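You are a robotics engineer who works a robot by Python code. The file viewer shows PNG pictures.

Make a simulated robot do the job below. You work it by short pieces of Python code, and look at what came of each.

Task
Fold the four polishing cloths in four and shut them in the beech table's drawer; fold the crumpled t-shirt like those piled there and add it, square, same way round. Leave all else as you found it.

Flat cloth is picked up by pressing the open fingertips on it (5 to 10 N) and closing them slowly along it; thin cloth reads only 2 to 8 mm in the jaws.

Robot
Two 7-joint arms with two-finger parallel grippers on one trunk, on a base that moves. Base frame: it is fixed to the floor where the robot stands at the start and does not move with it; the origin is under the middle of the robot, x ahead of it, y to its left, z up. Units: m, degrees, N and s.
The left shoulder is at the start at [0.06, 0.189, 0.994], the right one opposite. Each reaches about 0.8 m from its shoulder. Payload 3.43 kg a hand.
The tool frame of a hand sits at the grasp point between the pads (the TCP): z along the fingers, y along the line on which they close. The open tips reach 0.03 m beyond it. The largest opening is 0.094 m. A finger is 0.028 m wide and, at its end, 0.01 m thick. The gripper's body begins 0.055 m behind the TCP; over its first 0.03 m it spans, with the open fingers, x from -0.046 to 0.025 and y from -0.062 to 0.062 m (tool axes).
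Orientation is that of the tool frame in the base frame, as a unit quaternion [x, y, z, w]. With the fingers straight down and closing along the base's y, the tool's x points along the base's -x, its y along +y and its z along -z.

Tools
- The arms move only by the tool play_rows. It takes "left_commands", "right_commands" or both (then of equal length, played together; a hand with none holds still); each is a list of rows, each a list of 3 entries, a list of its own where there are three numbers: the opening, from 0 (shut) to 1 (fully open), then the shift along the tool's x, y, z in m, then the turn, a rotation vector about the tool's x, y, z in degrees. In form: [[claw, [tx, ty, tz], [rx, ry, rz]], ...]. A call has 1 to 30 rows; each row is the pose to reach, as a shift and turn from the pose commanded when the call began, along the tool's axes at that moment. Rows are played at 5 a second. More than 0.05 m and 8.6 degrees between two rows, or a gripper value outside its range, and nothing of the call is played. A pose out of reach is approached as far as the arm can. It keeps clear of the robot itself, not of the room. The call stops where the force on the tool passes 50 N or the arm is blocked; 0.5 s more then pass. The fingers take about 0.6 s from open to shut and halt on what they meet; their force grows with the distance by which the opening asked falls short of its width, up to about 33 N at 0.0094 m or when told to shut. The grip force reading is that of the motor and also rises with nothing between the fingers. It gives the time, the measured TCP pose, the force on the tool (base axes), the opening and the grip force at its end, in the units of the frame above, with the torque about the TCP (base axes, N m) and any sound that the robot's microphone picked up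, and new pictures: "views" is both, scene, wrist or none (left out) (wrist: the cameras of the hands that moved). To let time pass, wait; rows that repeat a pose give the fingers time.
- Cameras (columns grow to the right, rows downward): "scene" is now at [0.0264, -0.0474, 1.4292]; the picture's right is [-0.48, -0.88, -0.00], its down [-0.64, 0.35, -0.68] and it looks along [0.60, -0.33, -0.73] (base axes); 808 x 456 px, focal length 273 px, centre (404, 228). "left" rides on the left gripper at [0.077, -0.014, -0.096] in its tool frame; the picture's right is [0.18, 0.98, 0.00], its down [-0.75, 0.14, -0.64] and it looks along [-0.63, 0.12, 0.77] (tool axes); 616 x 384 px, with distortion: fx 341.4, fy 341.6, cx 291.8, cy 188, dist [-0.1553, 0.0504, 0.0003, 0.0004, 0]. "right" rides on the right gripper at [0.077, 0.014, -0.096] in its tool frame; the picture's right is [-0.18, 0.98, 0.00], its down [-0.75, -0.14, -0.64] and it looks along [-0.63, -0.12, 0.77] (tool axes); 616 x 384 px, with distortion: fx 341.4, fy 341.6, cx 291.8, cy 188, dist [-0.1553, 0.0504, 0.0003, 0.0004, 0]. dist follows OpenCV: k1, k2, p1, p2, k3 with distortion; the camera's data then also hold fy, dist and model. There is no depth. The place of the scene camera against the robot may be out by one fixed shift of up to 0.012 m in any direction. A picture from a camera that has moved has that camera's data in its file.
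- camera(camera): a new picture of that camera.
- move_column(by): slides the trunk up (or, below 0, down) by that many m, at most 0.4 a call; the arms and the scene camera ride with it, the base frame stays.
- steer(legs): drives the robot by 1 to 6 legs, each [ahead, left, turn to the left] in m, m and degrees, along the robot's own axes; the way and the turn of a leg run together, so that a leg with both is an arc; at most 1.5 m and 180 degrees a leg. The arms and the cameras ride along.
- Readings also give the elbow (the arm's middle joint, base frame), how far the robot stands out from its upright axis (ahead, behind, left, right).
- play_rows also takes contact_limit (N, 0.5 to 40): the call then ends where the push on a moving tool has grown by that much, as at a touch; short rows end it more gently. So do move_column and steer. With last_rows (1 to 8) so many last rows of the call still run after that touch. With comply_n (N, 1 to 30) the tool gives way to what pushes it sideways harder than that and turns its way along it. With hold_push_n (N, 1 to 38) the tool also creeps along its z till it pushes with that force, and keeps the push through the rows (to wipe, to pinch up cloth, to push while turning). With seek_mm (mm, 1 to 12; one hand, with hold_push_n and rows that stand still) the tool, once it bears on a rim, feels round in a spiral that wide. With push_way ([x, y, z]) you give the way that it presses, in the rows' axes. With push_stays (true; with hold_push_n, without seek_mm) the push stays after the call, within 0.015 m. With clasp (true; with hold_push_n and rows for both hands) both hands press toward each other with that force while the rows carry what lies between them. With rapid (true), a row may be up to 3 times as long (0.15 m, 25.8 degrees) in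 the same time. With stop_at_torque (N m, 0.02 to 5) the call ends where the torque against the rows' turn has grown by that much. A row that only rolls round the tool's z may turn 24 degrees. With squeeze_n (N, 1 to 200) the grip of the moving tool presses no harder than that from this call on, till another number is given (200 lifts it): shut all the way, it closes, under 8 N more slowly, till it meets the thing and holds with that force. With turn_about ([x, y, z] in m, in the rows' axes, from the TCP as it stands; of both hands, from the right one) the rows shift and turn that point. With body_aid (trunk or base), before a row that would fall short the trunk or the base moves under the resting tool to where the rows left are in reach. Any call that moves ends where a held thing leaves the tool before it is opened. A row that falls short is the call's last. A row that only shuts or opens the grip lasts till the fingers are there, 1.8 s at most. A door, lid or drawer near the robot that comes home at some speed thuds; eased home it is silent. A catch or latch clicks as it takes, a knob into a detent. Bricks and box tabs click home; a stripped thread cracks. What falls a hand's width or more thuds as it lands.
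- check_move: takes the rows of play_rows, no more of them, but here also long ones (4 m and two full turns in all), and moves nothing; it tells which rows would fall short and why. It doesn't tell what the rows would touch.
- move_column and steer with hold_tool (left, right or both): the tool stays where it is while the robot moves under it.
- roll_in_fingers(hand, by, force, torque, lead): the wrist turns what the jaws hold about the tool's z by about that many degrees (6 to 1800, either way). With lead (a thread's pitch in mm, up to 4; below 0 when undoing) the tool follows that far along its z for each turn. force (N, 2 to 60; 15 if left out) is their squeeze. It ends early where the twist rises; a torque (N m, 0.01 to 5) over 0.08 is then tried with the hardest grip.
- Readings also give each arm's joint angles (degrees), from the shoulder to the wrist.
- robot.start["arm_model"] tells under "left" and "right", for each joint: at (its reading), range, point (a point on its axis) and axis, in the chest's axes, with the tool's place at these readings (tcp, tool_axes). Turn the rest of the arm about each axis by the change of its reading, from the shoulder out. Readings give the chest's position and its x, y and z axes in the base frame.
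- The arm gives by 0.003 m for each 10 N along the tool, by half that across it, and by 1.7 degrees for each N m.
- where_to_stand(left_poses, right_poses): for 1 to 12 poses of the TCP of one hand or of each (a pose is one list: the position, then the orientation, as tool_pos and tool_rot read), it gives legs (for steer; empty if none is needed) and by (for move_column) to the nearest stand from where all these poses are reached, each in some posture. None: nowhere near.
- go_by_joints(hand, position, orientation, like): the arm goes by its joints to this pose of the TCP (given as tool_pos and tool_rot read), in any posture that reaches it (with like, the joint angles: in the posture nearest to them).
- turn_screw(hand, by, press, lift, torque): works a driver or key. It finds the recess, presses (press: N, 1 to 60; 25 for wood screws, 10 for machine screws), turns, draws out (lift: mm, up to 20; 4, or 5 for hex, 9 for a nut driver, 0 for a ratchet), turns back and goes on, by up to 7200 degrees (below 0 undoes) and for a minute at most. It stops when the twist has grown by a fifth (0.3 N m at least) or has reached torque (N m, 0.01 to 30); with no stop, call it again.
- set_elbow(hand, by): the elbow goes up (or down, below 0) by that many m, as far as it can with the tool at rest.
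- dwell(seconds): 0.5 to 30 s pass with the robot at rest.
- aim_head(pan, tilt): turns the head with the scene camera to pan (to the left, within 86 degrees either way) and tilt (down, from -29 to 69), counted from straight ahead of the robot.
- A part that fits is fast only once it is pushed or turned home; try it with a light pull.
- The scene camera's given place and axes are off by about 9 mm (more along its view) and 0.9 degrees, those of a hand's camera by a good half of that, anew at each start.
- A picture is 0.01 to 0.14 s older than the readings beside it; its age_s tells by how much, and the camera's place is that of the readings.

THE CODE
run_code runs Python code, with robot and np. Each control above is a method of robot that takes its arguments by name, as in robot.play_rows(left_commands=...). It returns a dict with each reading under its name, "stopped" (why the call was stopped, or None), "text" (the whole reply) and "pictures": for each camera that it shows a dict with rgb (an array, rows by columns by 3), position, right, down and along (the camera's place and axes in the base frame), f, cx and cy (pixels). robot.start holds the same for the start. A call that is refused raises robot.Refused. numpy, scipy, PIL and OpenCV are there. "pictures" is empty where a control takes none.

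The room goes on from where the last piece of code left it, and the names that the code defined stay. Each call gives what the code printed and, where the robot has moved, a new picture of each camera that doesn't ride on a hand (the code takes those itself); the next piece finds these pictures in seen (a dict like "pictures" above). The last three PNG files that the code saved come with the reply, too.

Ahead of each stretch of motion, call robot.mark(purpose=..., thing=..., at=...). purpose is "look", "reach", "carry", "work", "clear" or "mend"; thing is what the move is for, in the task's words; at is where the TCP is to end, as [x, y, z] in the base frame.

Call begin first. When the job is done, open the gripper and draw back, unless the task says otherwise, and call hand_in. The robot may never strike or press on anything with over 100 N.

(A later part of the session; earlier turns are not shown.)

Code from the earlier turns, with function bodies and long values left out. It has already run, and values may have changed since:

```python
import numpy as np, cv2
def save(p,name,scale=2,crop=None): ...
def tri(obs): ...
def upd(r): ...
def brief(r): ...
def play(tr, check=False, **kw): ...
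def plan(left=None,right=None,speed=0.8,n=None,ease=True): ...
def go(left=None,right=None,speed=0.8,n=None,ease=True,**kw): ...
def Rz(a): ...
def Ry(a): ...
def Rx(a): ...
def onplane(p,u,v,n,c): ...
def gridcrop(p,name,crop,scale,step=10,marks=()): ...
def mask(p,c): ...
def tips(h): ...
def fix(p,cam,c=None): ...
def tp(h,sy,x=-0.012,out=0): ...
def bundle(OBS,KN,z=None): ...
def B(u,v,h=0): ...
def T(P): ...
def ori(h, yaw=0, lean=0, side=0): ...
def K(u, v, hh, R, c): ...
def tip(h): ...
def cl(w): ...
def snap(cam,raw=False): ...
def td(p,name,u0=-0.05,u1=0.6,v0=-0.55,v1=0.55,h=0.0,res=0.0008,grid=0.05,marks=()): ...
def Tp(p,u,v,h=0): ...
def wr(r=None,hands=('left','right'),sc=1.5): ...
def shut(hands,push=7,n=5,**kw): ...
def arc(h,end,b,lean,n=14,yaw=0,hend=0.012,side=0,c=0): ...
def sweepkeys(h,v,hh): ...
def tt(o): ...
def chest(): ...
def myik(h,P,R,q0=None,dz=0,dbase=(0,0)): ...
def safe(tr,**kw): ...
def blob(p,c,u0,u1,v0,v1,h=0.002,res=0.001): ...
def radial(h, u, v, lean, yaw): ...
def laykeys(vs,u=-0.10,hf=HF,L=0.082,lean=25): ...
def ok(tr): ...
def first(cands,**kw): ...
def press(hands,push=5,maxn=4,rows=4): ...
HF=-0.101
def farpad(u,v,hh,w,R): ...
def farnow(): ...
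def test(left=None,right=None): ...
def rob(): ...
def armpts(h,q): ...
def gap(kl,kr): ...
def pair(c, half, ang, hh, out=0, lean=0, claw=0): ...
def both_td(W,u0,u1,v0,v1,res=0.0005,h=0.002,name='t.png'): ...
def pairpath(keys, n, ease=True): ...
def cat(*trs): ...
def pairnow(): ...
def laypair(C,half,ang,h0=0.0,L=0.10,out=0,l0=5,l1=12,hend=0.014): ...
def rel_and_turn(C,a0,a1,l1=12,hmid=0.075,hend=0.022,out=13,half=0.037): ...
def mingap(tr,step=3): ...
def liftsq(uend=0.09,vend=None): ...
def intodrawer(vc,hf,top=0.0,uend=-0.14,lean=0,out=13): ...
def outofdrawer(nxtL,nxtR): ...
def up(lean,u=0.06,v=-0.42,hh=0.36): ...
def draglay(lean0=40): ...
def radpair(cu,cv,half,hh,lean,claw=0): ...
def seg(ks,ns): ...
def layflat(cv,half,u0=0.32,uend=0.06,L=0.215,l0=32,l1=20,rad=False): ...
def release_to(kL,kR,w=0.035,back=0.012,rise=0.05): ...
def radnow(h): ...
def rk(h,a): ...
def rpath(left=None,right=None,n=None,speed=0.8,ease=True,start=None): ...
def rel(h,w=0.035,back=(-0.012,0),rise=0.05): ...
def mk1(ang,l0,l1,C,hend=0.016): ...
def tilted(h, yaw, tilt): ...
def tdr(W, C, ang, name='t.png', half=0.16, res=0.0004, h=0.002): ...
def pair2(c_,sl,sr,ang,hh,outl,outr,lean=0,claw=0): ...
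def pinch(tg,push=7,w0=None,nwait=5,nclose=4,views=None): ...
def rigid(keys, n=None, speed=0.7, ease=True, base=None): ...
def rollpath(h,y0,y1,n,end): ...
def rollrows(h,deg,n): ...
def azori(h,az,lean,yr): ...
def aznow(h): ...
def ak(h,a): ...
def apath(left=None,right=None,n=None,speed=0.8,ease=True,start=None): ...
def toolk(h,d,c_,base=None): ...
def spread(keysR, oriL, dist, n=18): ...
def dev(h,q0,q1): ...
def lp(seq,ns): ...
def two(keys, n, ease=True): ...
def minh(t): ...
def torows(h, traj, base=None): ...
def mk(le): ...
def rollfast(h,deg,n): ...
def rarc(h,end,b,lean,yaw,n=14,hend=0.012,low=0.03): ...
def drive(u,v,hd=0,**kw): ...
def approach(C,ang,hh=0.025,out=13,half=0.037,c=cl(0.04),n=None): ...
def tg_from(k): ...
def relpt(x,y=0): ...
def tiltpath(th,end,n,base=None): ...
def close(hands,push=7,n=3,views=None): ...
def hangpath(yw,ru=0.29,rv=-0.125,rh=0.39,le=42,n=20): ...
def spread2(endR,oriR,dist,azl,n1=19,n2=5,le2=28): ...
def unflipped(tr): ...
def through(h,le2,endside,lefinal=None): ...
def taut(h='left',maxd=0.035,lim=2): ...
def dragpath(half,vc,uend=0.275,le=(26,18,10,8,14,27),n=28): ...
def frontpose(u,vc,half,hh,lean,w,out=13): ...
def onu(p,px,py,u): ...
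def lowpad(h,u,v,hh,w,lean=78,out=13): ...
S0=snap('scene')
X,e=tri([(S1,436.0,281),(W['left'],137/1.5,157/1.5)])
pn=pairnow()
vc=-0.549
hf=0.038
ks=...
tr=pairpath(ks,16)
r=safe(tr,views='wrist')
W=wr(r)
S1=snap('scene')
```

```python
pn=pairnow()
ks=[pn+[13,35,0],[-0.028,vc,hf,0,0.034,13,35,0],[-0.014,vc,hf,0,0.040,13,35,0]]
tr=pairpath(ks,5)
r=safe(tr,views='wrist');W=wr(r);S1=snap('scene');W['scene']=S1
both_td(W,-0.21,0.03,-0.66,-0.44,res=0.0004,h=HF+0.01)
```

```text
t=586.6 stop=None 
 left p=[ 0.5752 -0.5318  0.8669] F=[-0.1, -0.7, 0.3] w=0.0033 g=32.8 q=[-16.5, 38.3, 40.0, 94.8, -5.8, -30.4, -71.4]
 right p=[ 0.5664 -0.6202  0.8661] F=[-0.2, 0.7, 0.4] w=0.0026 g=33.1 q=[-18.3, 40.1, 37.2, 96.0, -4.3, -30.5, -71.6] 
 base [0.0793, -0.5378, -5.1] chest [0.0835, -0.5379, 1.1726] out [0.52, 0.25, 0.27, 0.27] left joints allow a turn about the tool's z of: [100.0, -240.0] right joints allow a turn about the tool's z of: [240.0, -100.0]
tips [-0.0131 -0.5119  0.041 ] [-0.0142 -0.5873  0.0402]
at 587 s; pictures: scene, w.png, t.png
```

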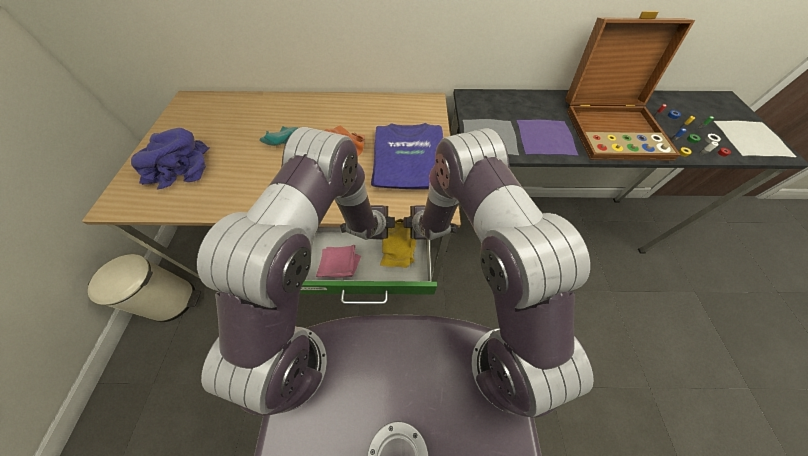

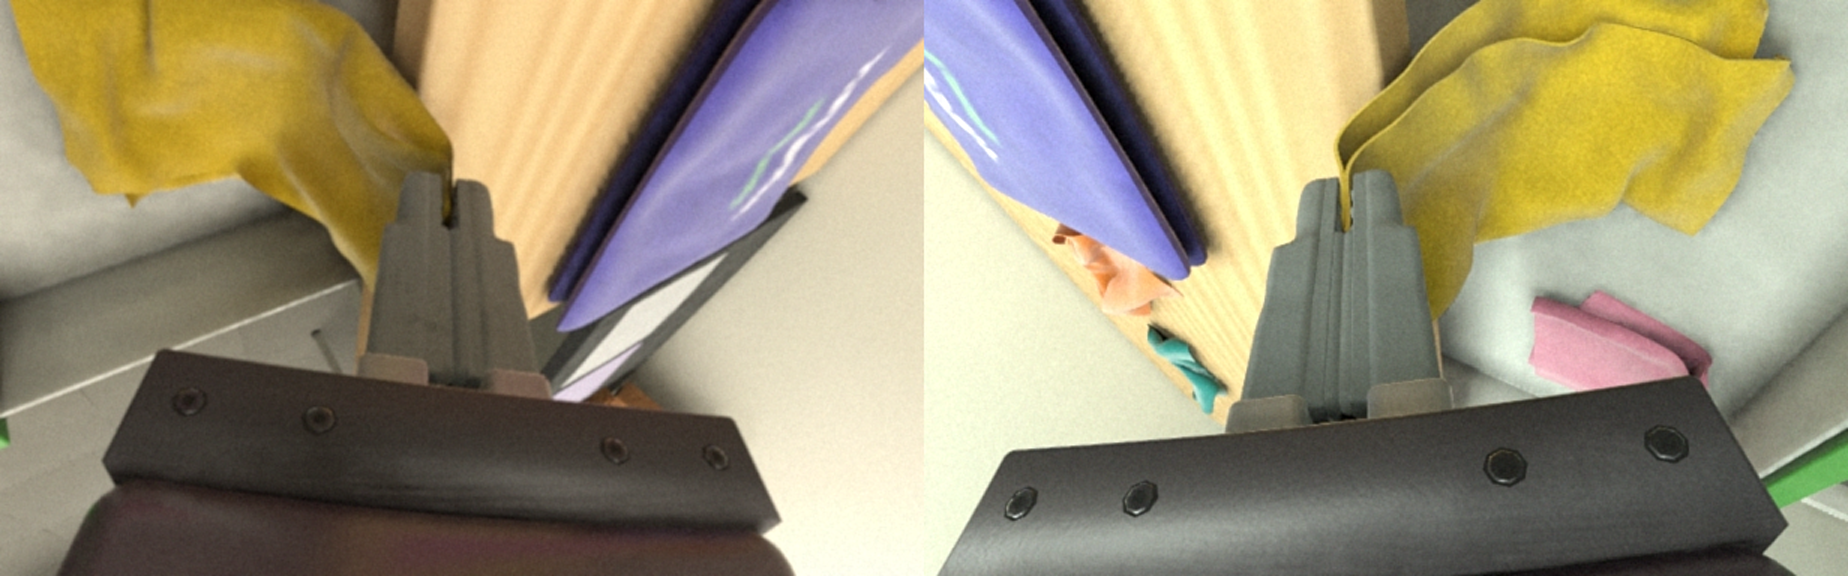

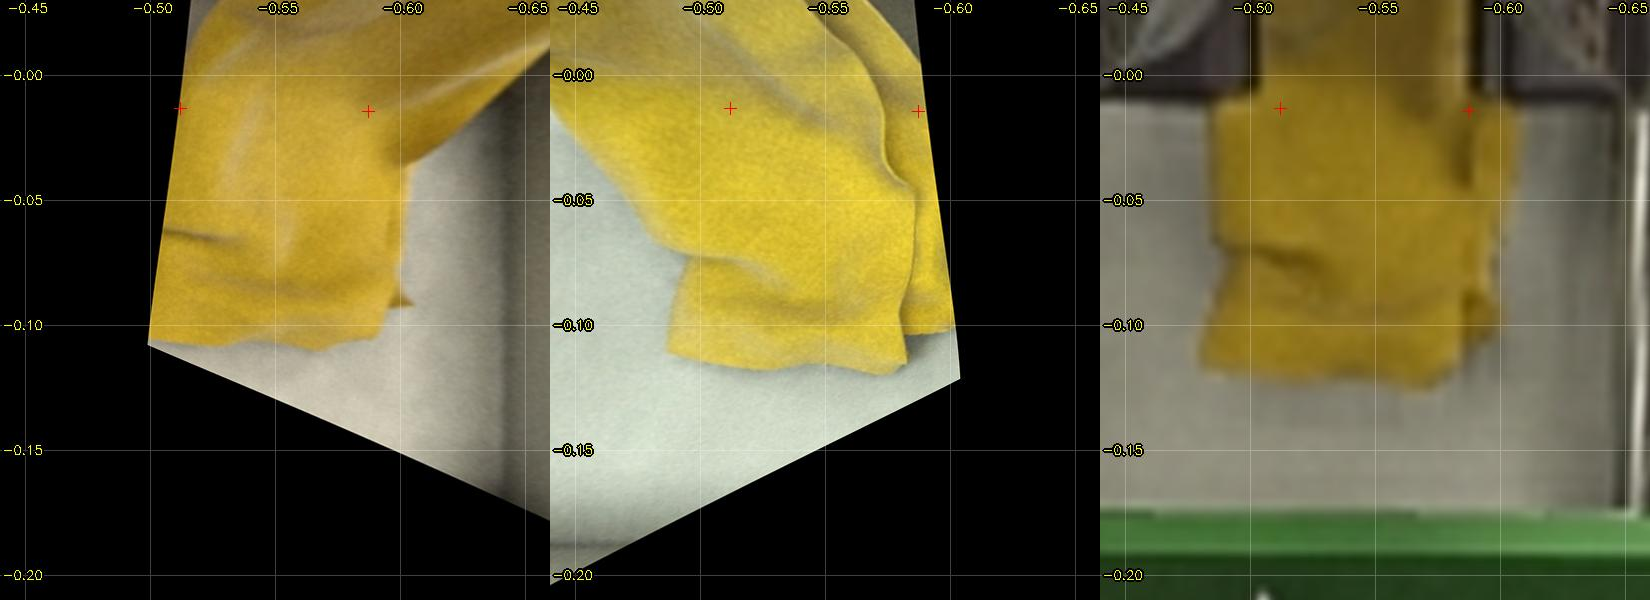

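```python
pn=pairnow();vc=-0.542
ks=[pn+[13,35,0],[-0.026,-0.547,hf,0,0.012,13,32,0],[-0.048,-0.545,hf,0,-0.025,13,25,0],[-0.068,vc,hf,0,-0.055,13,19,0],[-0.08,vc,hf,0,-0.07,13,17,0]]
tr=pairpath(ks,10)
for i in (3,6,9): print(myik('left',*tr['left'][i][:2]))
robot.mark(purpose='work',thing='yellow polishing cloth (second fold, in the drawer)',at=[float(x) for x in tr['right'][-1][0]])
r=safe(tr,views='wrist');W=wr(r);S1=snap('scene');W['scene']=S1
both_td(W,-0.21,0.03,-0.66,-0.44,res=0.0004,h=HF+0.008)
```

```text
(array([-16.,  45.,  40.,  92., -10., -28., -67.]), np.float64(0.0), np.float64(0.0))
(array([-15.,  51.,  37.,  90., -18., -23., -59.]), np.float64(0.0), np.float64(0.0))
(array([-15.,  57.,  35.,  89., -23., -21., -54.]), np.float64(0.0), np.float64(0.0))
t=589.1 stop=None 
 left p=[ 0.5166 -0.5181  0.7593] F=[-0.2, -0.9, 0.3] w=0.0033 g=33.2 q=[-14.9, 55.3, 37.2, 87.5, -23.8, -21.5, -53.0]
 right p=[ 0.5104 -0.6073  0.7594] F=[-0.3, 0.5, 0.5] w=0.0026 g=33.3 q=[-19.5, 57.2, 33.9, 87.3, -21.2, -19.8, -51.3] 
 base [0.0793, -0.5378, -5.1] chest [0.0836, -0.5378, 1.1726] out [0.46, 0.25, 0.27, 0.27] left joints allow a turn about the tool's z of: [210.0, -230.0] right joints allow a turn about the tool's z of: [220.0, -230.0]
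tips [-0.081  -0.5035 -0.0706] [-0.0795 -0.5792 -0.0706]
at 589 s; pictures: scene, w.png, t.png
```

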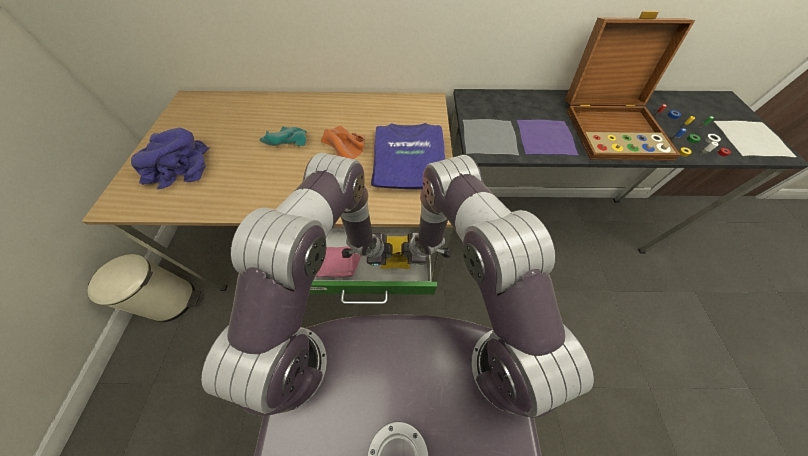

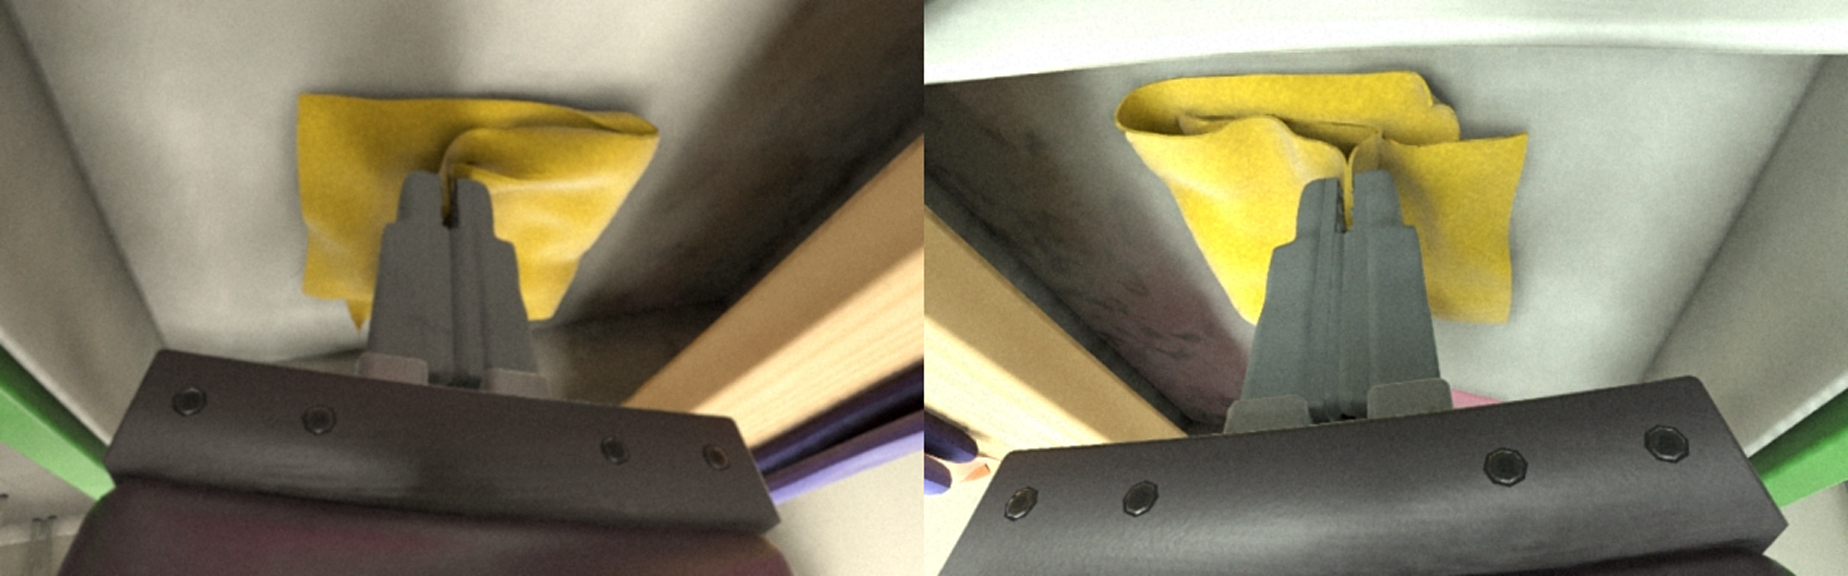

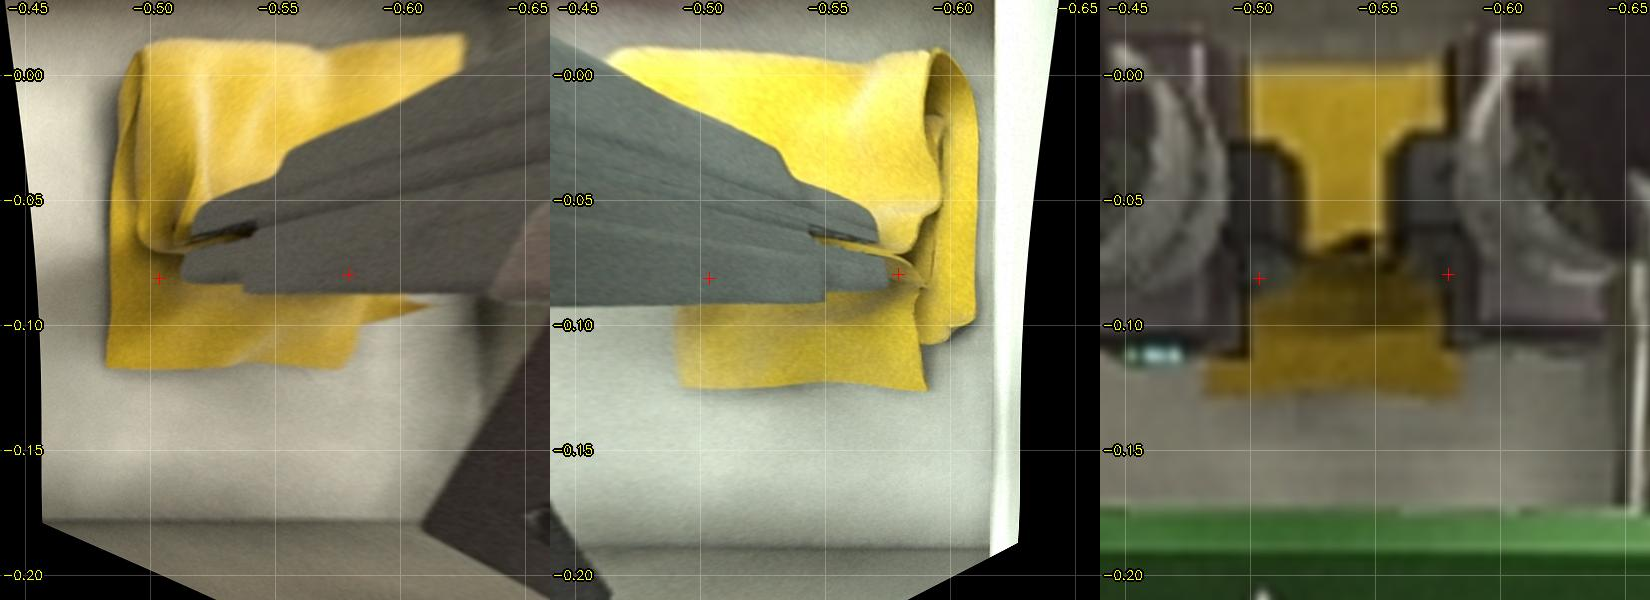

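```python
pn=pairnow();vc=-0.540;c=cl(0.026)
a=pairpath([pn+[13,17,0],[-0.091,vc,hf,0,-0.077,13,15,0],[-0.099,vc,hf,0,-0.084,13,14,0]],4,False)
b=pairpath([[-0.099,vc,hf,0,-0.084,13,14,0],[-0.101,vc,hf,0,-0.085,13,13,cl(0.014)],[-0.110,vc,hf,0,-0.085,13,10,c]],4,False)
d=pairpath([[-0.110,vc,hf,0,-0.085,13,10,c],[-0.135,vc,hf,0,-0.085,13,5,c],[-0.138,vc,hf,0,-0.072,13,6,c],[-0.13,vc,hf,0,-0.03,13,14,c]],7,False)
tr=cat(a,b,d)
for i in (3,7,10,14): print(myik('left',*tr['left'][i][:2]))
print(ok(tr))
def lowcorner(t):
    pts=np.array([[x,y,z] for x in(-0.046,0.025) for y in(-0.062,0.062) for z in(-0.055,-0.085)])
    o=[]
    for P,R,c_ in t:
        q=np.array([T(p) for p in P+pts@R.T]);m=q[:,0]<-0.185
        o.append(round(q[m,2].min(),3) if m.any() else None)
    return o
print(lowcorner(tr['left']))
```

```text
(array([-15.,  58.,  37.,  87., -26., -20., -50.]), np.float64(0.0), np.float64(0.0))
(array([-15.,  60.,  32.,  90., -34., -18., -42.]), np.float64(0.0), np.float64(0.0))
(array([-16.,  59.,  29.,  96., -40., -17., -35.]), np.float64(0.0), np.float64(0.0))
(array([-17.,  44.,  40., 100., -22., -23., -53.]), np.float64(0.0), np.float64(0.0))
(True, 'every row is in reach')
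[None, None, np.float64(0.023), np.float64(0.02), np.float64(0.005), np.float64(0.006), np.float64(-0.005), np.float64(-0.004), np.float64(-0.017), np.float64(-0.014), np.float64(-0.006), np.float64(0.004), np.float64(0.013), np.float64(0.021), np.float64(0.03)]
at 589 s; pictures: scene
```

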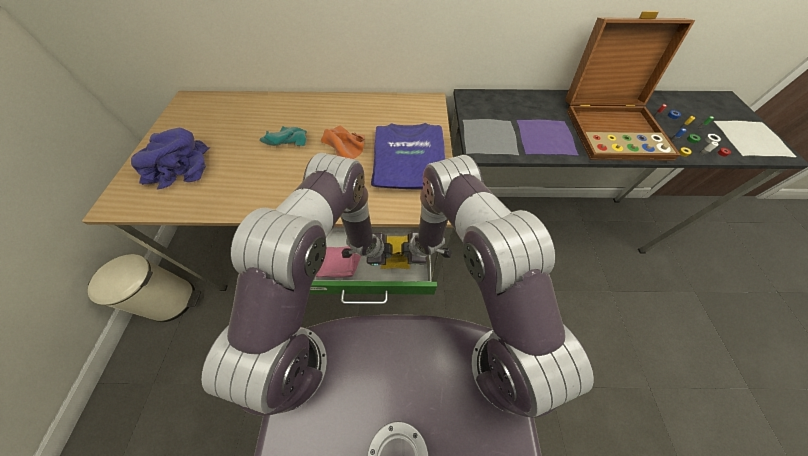

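```python
b=pairpath([[-0.099,vc,hf,0,-0.084,13,14,0],[-0.101,vc,hf,0,-0.085,13,12,cl(0.014)],[-0.110,vc,hf,0,-0.085,13,8,c]],4,False)
d=pairpath([[-0.110,vc,hf,0,-0.085,13,8,c],[-0.135,vc,hf,0,-0.085,13,3,c],[-0.138,vc,hf,0,-0.072,13,5,c],[-0.13,vc,hf,0,-0.03,13,14,c]],7,False)
robot.mark(purpose='work',thing='yellow polishing cloth (second fold, in the drawer)',at=[float(x) for x in a['right'][-1][0]])
r=safe(a)
robot.mark(purpose='clear',thing='yellow polishing cloth',at=[float(x) for x in d['right'][-1][0]])
r=safe(cat(b,d),views='wrist');W=wr(r);S1=snap('scene');W['scene']=S1
both_td(W,-0.21,0.03,-0.66,-0.44,res=0.0004,h=HF+0.008)
```

```text
t=590.7 stop=None 
 left p=[ 0.5004 -0.5156  0.7466] F=[0.0, -0.8, 0.8] w=0.0033 g=32.8 q=[-15.3, 57.2, 37.0, 87.5, -25.8, -20.5, -50.7]
 right p=[ 0.4924 -0.6042  0.7472] F=[-0.2, 0.6, 0.8] w=0.0026 g=33.0 q=[-20.5, 58.7, 34.3, 87.4, -21.7, -19.5, -49.5] 
 base [0.0793, -0.5378, -5.1] chest [0.0836, -0.5378, 1.1726] out [0.45, 0.25, 0.27, 0.27] left joints allow a turn about the tool's z of: [210.0, -220.0] right joints allow a turn about the tool's z of: [220.0, -230.0]
tips [-0.0988 -0.5023 -0.0838] [-0.0989 -0.5779 -0.0832]
t=593.5 stop=None 
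 left p=[ 0.4697 -0.5127  0.8005] F=[-0.3, -1.0, 0.7] w=0.0248 g=0.1 q=[-16.6, 43.8, 40.9, 99.3, -23.1, -22.9, -52.1]
 right p=[ 0.4617 -0.6023  0.8   ] F=[0.0, 0.6, 0.1] w=0.0248 g=0.0 q=[-22.0, 46.0, 37.5, 99.1, -20.5, -21.3, -49.6] 
 base [0.0793, -0.5378, -5.1] chest [0.0835, -0.5378, 1.1726] out [0.42, 0.25, 0.27, 0.27] left joints allow a turn about the tool's z of: [190.0, -230.0] right joints allow a turn about the tool's z of: [220.0, -210.0]
tips [-0.1297 -0.5023 -0.0298] [-0.1301 -0.5785 -0.0304]
at 593 s; pictures: scene, w.png, t.png
```

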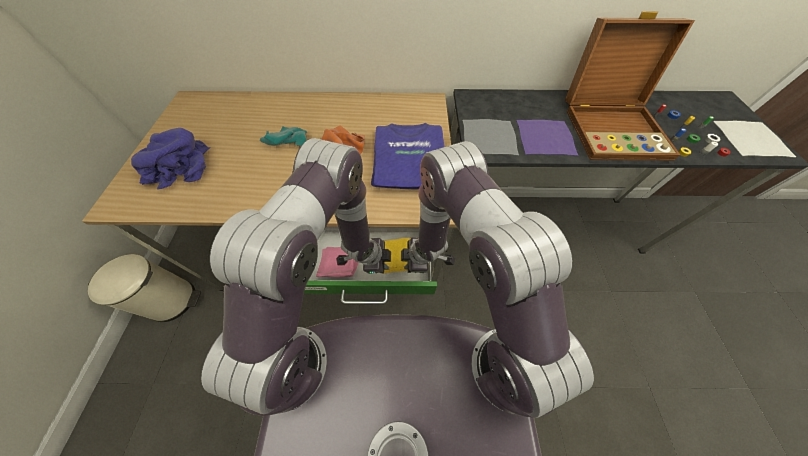

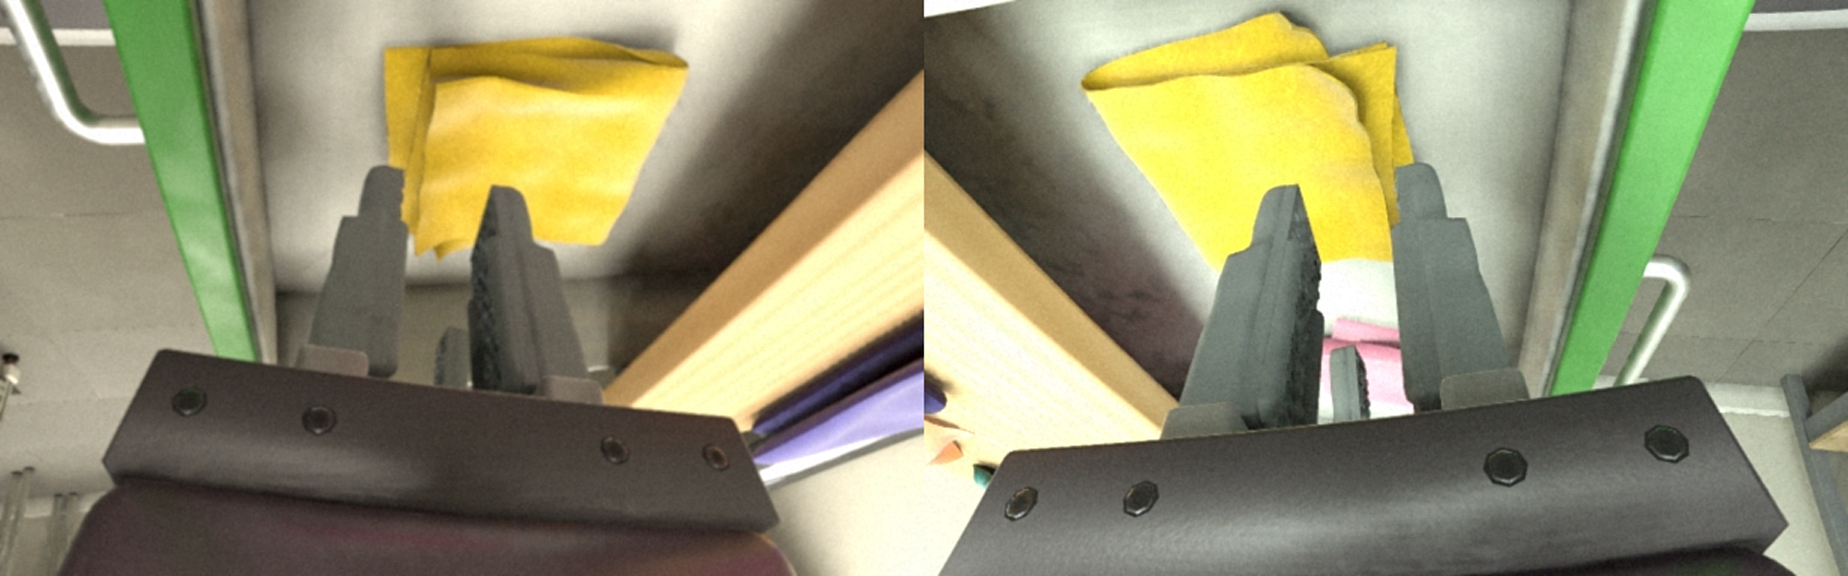

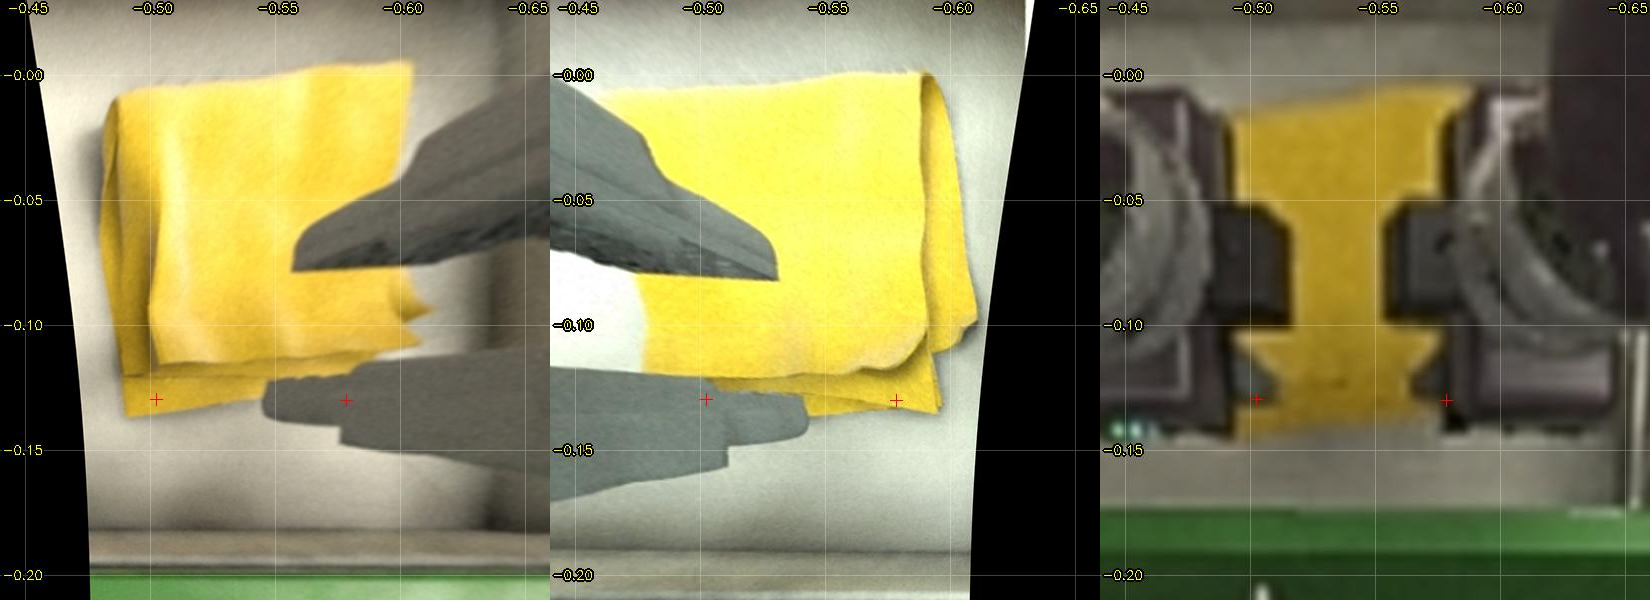

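```python
rb=rob();print(rb,radnow('left'),radnow('right'))
c4=cl(0.04)
def rise(le1,le2,n=16,hh=0.2):
    return rpath(left=[[-0.11,-0.49,0.06,le1,0,c4],[-0.06,-0.42,hh,le2,0,c4]],right=[[-0.11,-0.60,0.06,le1,0,c4],[-0.04,-0.72,hh,le2,0,c4]],n=n)
for le1,le2 in [(12,15),(20,15),(5,15),(0,15),(25,40)]:
    tr=rise(le1,le2);g,t=ok(tr);print(le1,le2,g,t[:200]);print([myik(h,*tr[h][-1][:2])[0] for h in tr])
```

```text
[-0.5234 -0.5544 -0.1   ] [np.float64(-0.12970044241483752), np.float64(-0.5022507527533062), np.float64(-0.029845701314016766), np.float64(17.846634439068904), np.float64(-0.7948702611321998), np.float64(0.2594594594594595)] [np.float64(-0.1300761464037), np.float64(-0.5784723055728667), np.float64(-0.030401676091013526), np.float64(17.839595725148694), np.float64(0.977972659762131), np.float64(0.2594594594594595)]
12 15 False right hand would fall short: row 9, 10, 11, 12, 13 (row 9: the arm can't take that pose from this posture; short by 0.012 m and 0.0 degrees; another posture of the arm reaches the last pose; with body
[array([ -8.,  14.,  23., 109.,  -0.,  19., -82.]), array([ -3.,  18.,  20., 106.,   0.,  21., -87.])]
20 15 True every row is in reach
[array([ -8.,  14.,  23., 109.,  -0.,  19., -82.]), array([ -3.,  18.,  20., 106.,   0.,  21., -87.])]
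5 15 True every row is in reach
[array([ -8.,  14.,  23., 109.,  -0.,  19., -82.]), array([ -3.,  18.,  20., 106.,   0.,  21., -87.])]
0 15 True every row is in reach
[array([ -8.,  14.,  23., 109.,  -0.,  19., -82.]), array([ -3.,  18.,  20., 106.,   0.,  21., -87.])]
25 40 True every row is in reach
[array([ -8.,   6.,  32., 125.,   0., -24., -82.]), array([ -3.,  10.,  29., 123.,  -0., -23., -87.])]
at 593 s; pictures: scene
```

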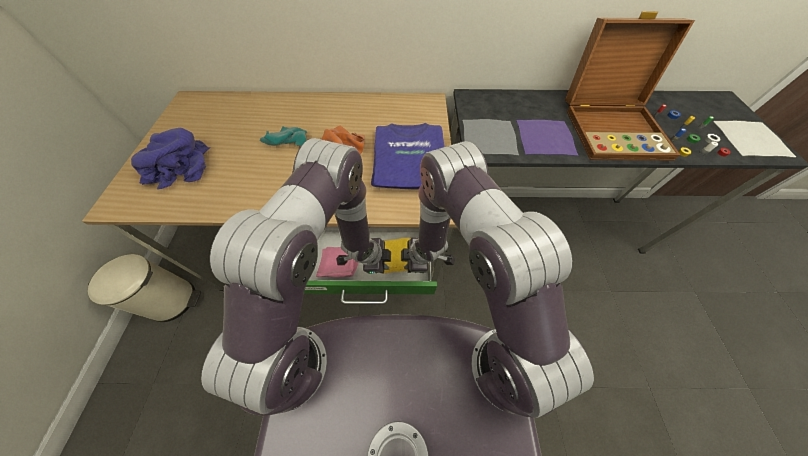

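```python
tr=rise(20,15,n=12,hh=0.19)
robot.mark(purpose='clear',thing='yellow polishing cloth',at=[float(x) for x in tr['right'][-1][0]])
r=first([tr,rise(20,15,n=16,hh=0.2)],views='wrist');W=wr(r);S1=snap('scene')
gridcrop(S1,'s.png',(240,100,460,300),6)
```

```text
variant 0
t=597.8 stop=None 
 left p=[ 0.5453 -0.4426  1.0209] F=[0.1, -0.9, 0.4] w=0.0386 g=0.0 q=[-7.6, 15.0, 23.4, 108.9, -0.1, 17.6, -82.1]
 right p=[ 0.5366 -0.7449  1.0224] F=[-0.1, 0.6, 0.5] w=0.0380 g=0.1 q=[-3.4, 20.8, 15.9, 110.0, -0.4, 17.9, -86.4] 
 base [0.0793, -0.5378, -5.1] chest [0.0831, -0.538, 1.1726] out [0.51, 0.25, 0.26, 0.27] left joints allow a turn about the tool's z of: [90.0, -250.0] right joints allow a turn about the tool's z of: [260.0, -90.0]
tips [-0.0598 -0.42    0.1899] [-0.0419 -0.7205  0.1915]
at 598 s; pictures: scene, w.png, s.png
```

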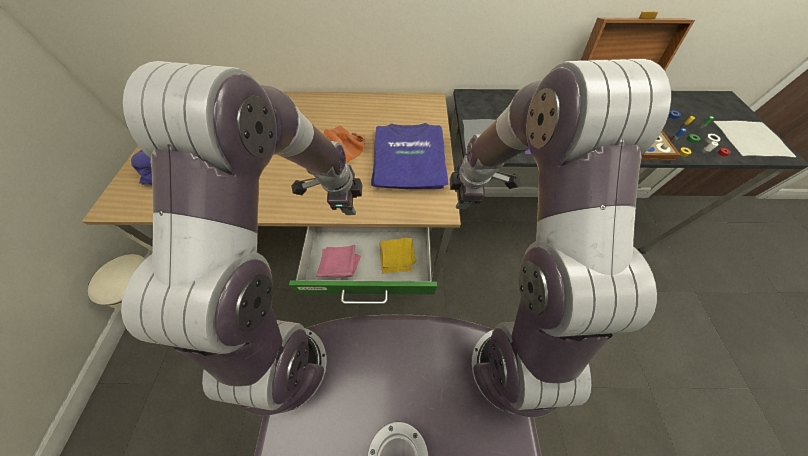

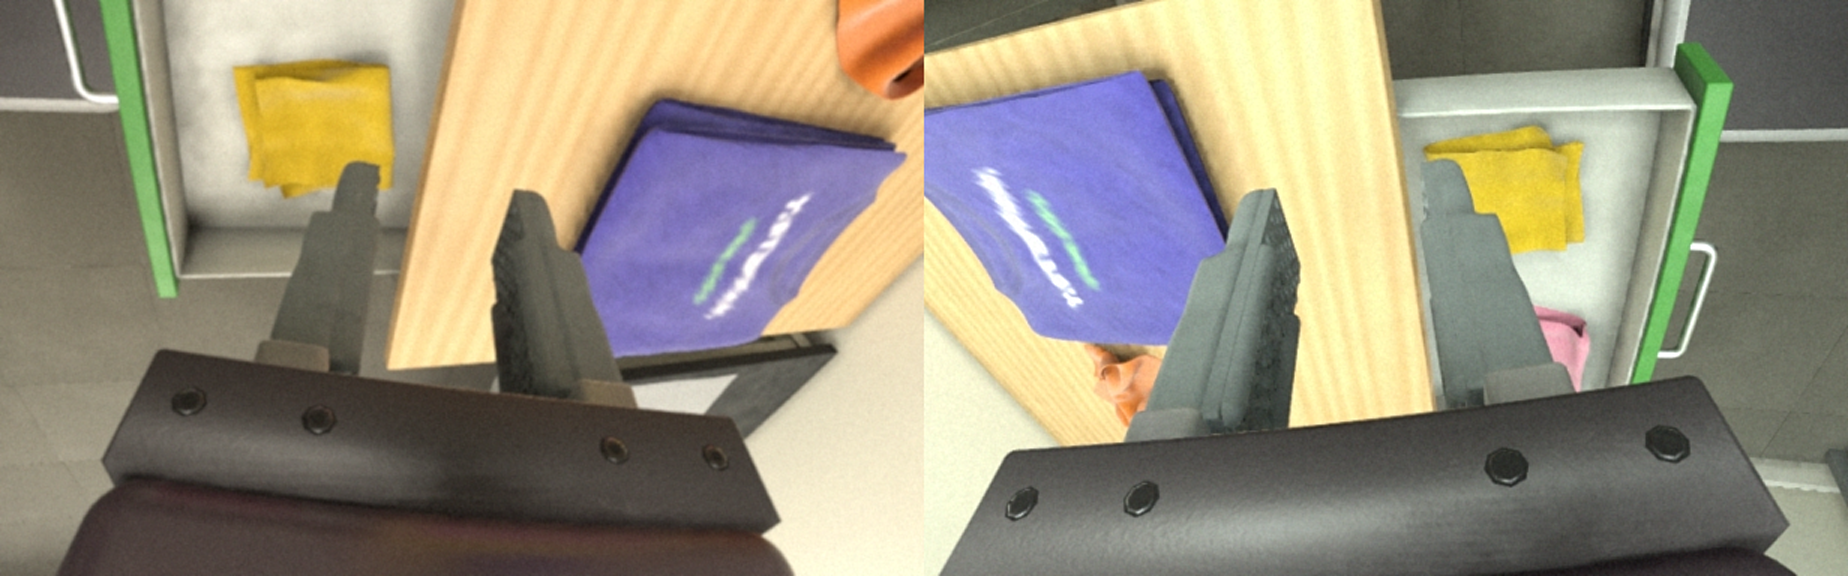

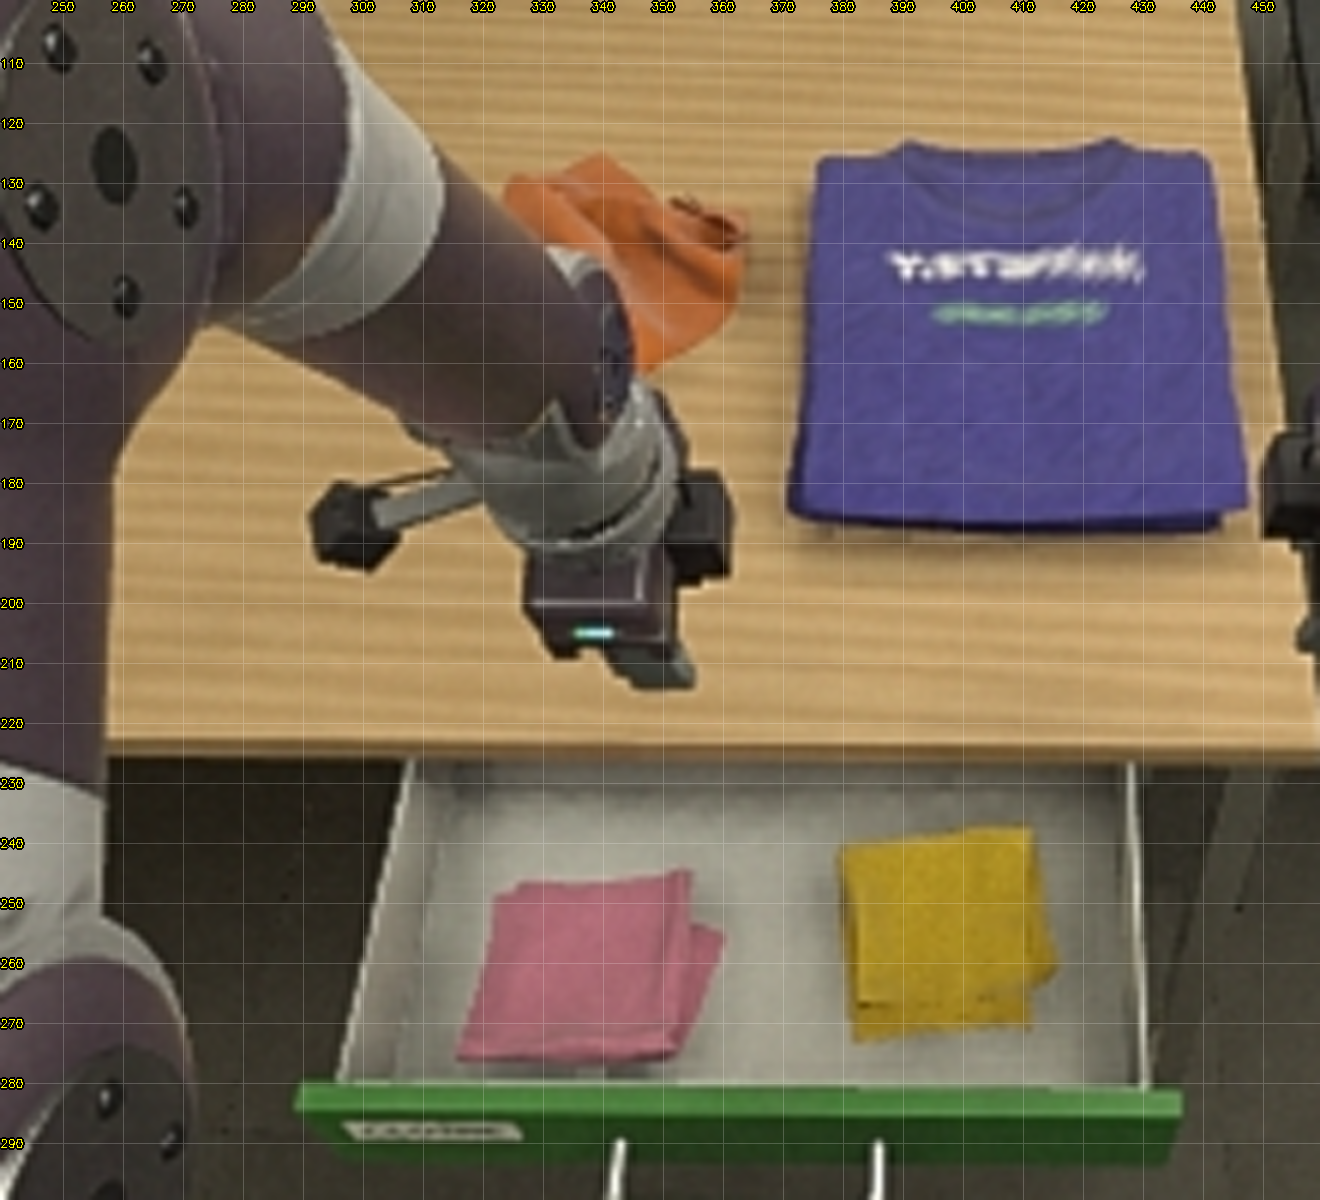

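```python
PILE={'scene':S1,'left':W['left'],'right':W['right']}
p=rob()
robot.mark(purpose='reach',thing='orange polishing cloth',at=[float(x) for x in B(0.18,-0.24,0.22)])
r=upd(robot.steer(legs=[[0.0,float(-0.076-p[1]),0],[float(-0.296-p[0]),0,0]]));brief(r);print(rob(),tip('left'),tip('right'))
S1=snap('scene');W=wr();gridcrop(S1,'s.png',(360,140,560,260),7)
```

```text
t=602.7 stop=None 
 left p=[0.8112 0.0271 1.0212] F=[0.1, -1.0, 0.6] w=0.0386 g=0.1 q=[-7.6, 15.0, 23.5, 109.0, -0.1, 17.6, -82.1]
 right p=[ 0.8038 -0.2747  1.0222] F=[-0.3, 1.0, 0.5] w=0.0380 g=0.1 q=[-3.5, 20.7, 15.9, 110.2, -0.5, 17.9, -86.3] 
 base [0.3476, -0.0728, -4.8] chest [0.3501, -0.0714, 1.1728] out [0.51, 0.26, 0.26, 0.27]
[-0.2967 -0.0678  0.2   ] [0.1641 0.0711 0.1902] [ 0.1833 -0.2288  0.1913]
at 603 s; pictures: scene, w.png, s.png
```

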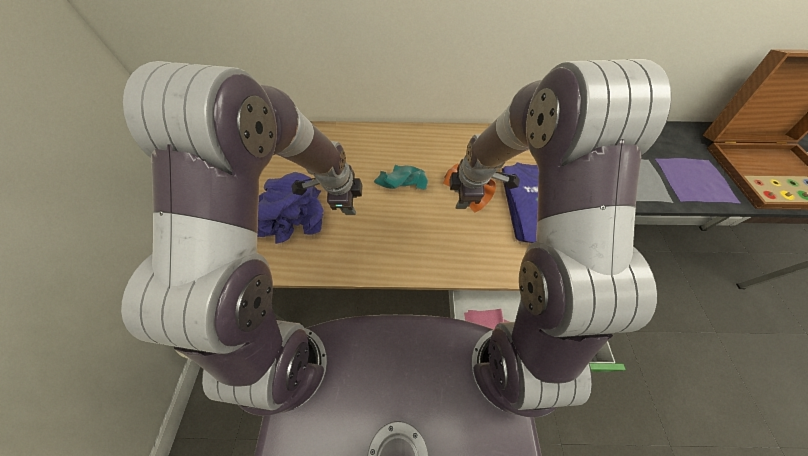

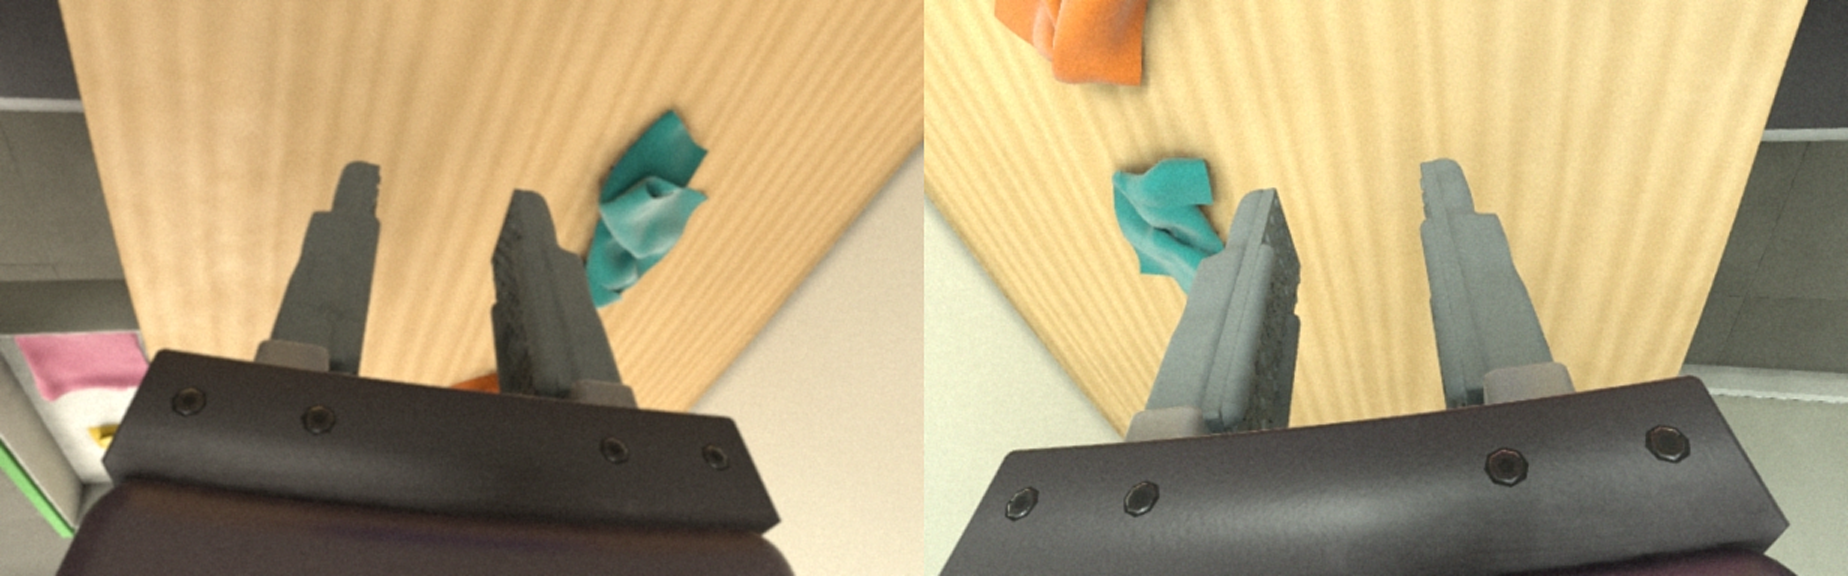

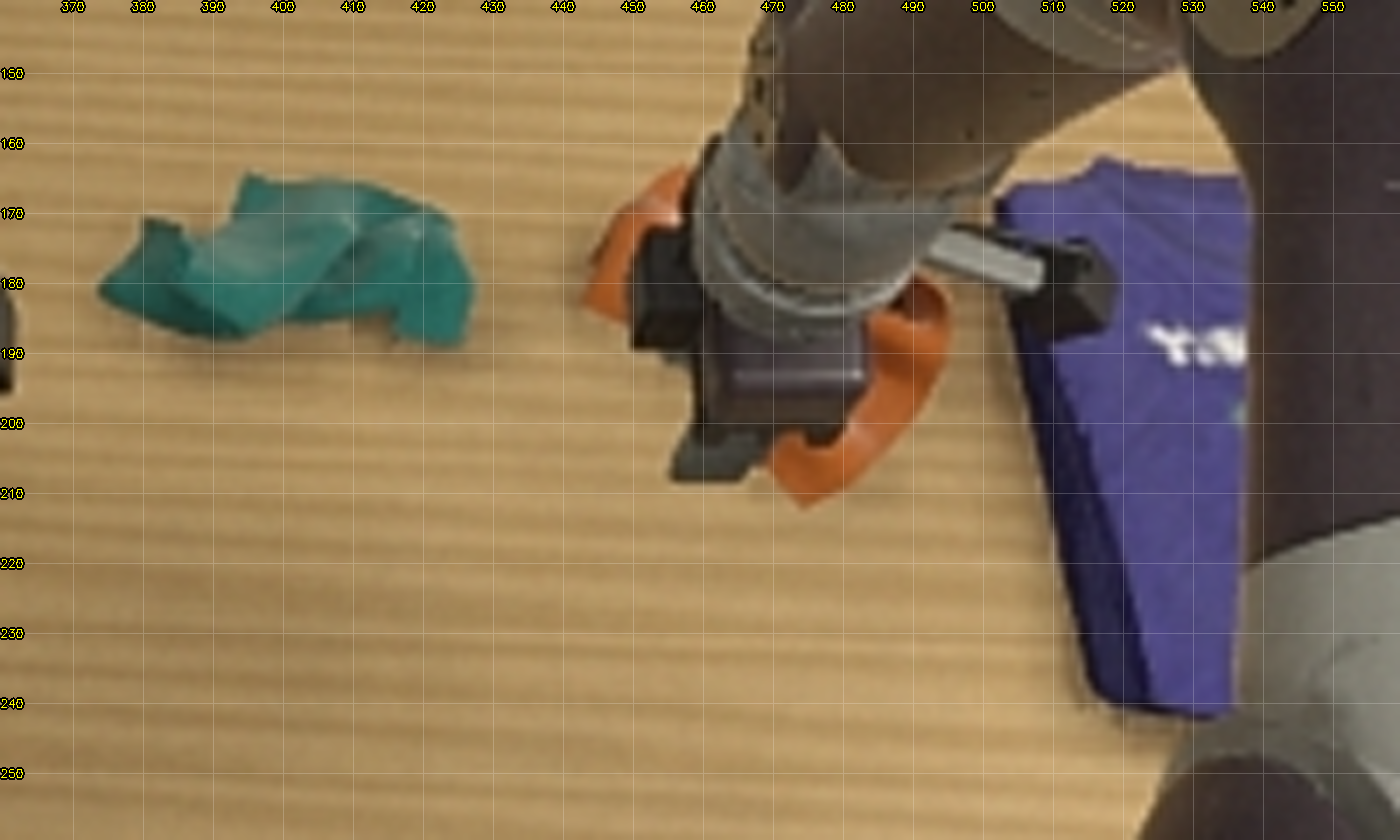

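```python
print([Tp(S1,*p,0.003) for p in[(474.5,212),(468.5,205.5),(483,205)]])
tr=rpath(right=[[0.265,-0.325,0.075,6,-55,cl(0.04)]])
robot.mark(purpose='reach',thing='orange polishing cloth',at=[float(x) for x in tr['right'][-1][0]])
r=safe(tr,views='wrist');W=wr(r,('right',),2.5)
td(W['right'],'t.png',0.22,0.55,-0.45,-0.17,0.003,0.0004,0.02,marks=[tip('right')])
```

```text
[array([ 0.2703, -0.3218,  0.003 ]), array([ 0.2984, -0.304 ,  0.003 ]), array([ 0.3009, -0.3562,  0.003 ])]
t=605.6 stop=None 
 left p=[0.8116 0.0267 1.021 ] F=[0.1, -0.8, 0.5] w=0.0386 g=0.1 q=[-7.6, 14.9, 23.5, 109.0, -0.2, 17.6, -82.1]
 right p=[ 0.8829 -0.377   0.9072] F=[-0.4, 0.6, 0.5] w=0.0380 g=0.1 q=[8.1, 53.6, 10.8, 77.5, 0.2, 32.0, -43.4] 
 base [0.3475, -0.0728, -4.8] chest [0.3506, -0.072, 1.1725] out [0.6, 0.26, 0.26, 0.31] right joints allow a turn about the tool's z of: [210.0, -130.0]
tips [0.1645 0.0708 0.19  ] [ 0.2662 -0.3246  0.0754]
at 606 s; pictures: scene, w.png, t.png
```

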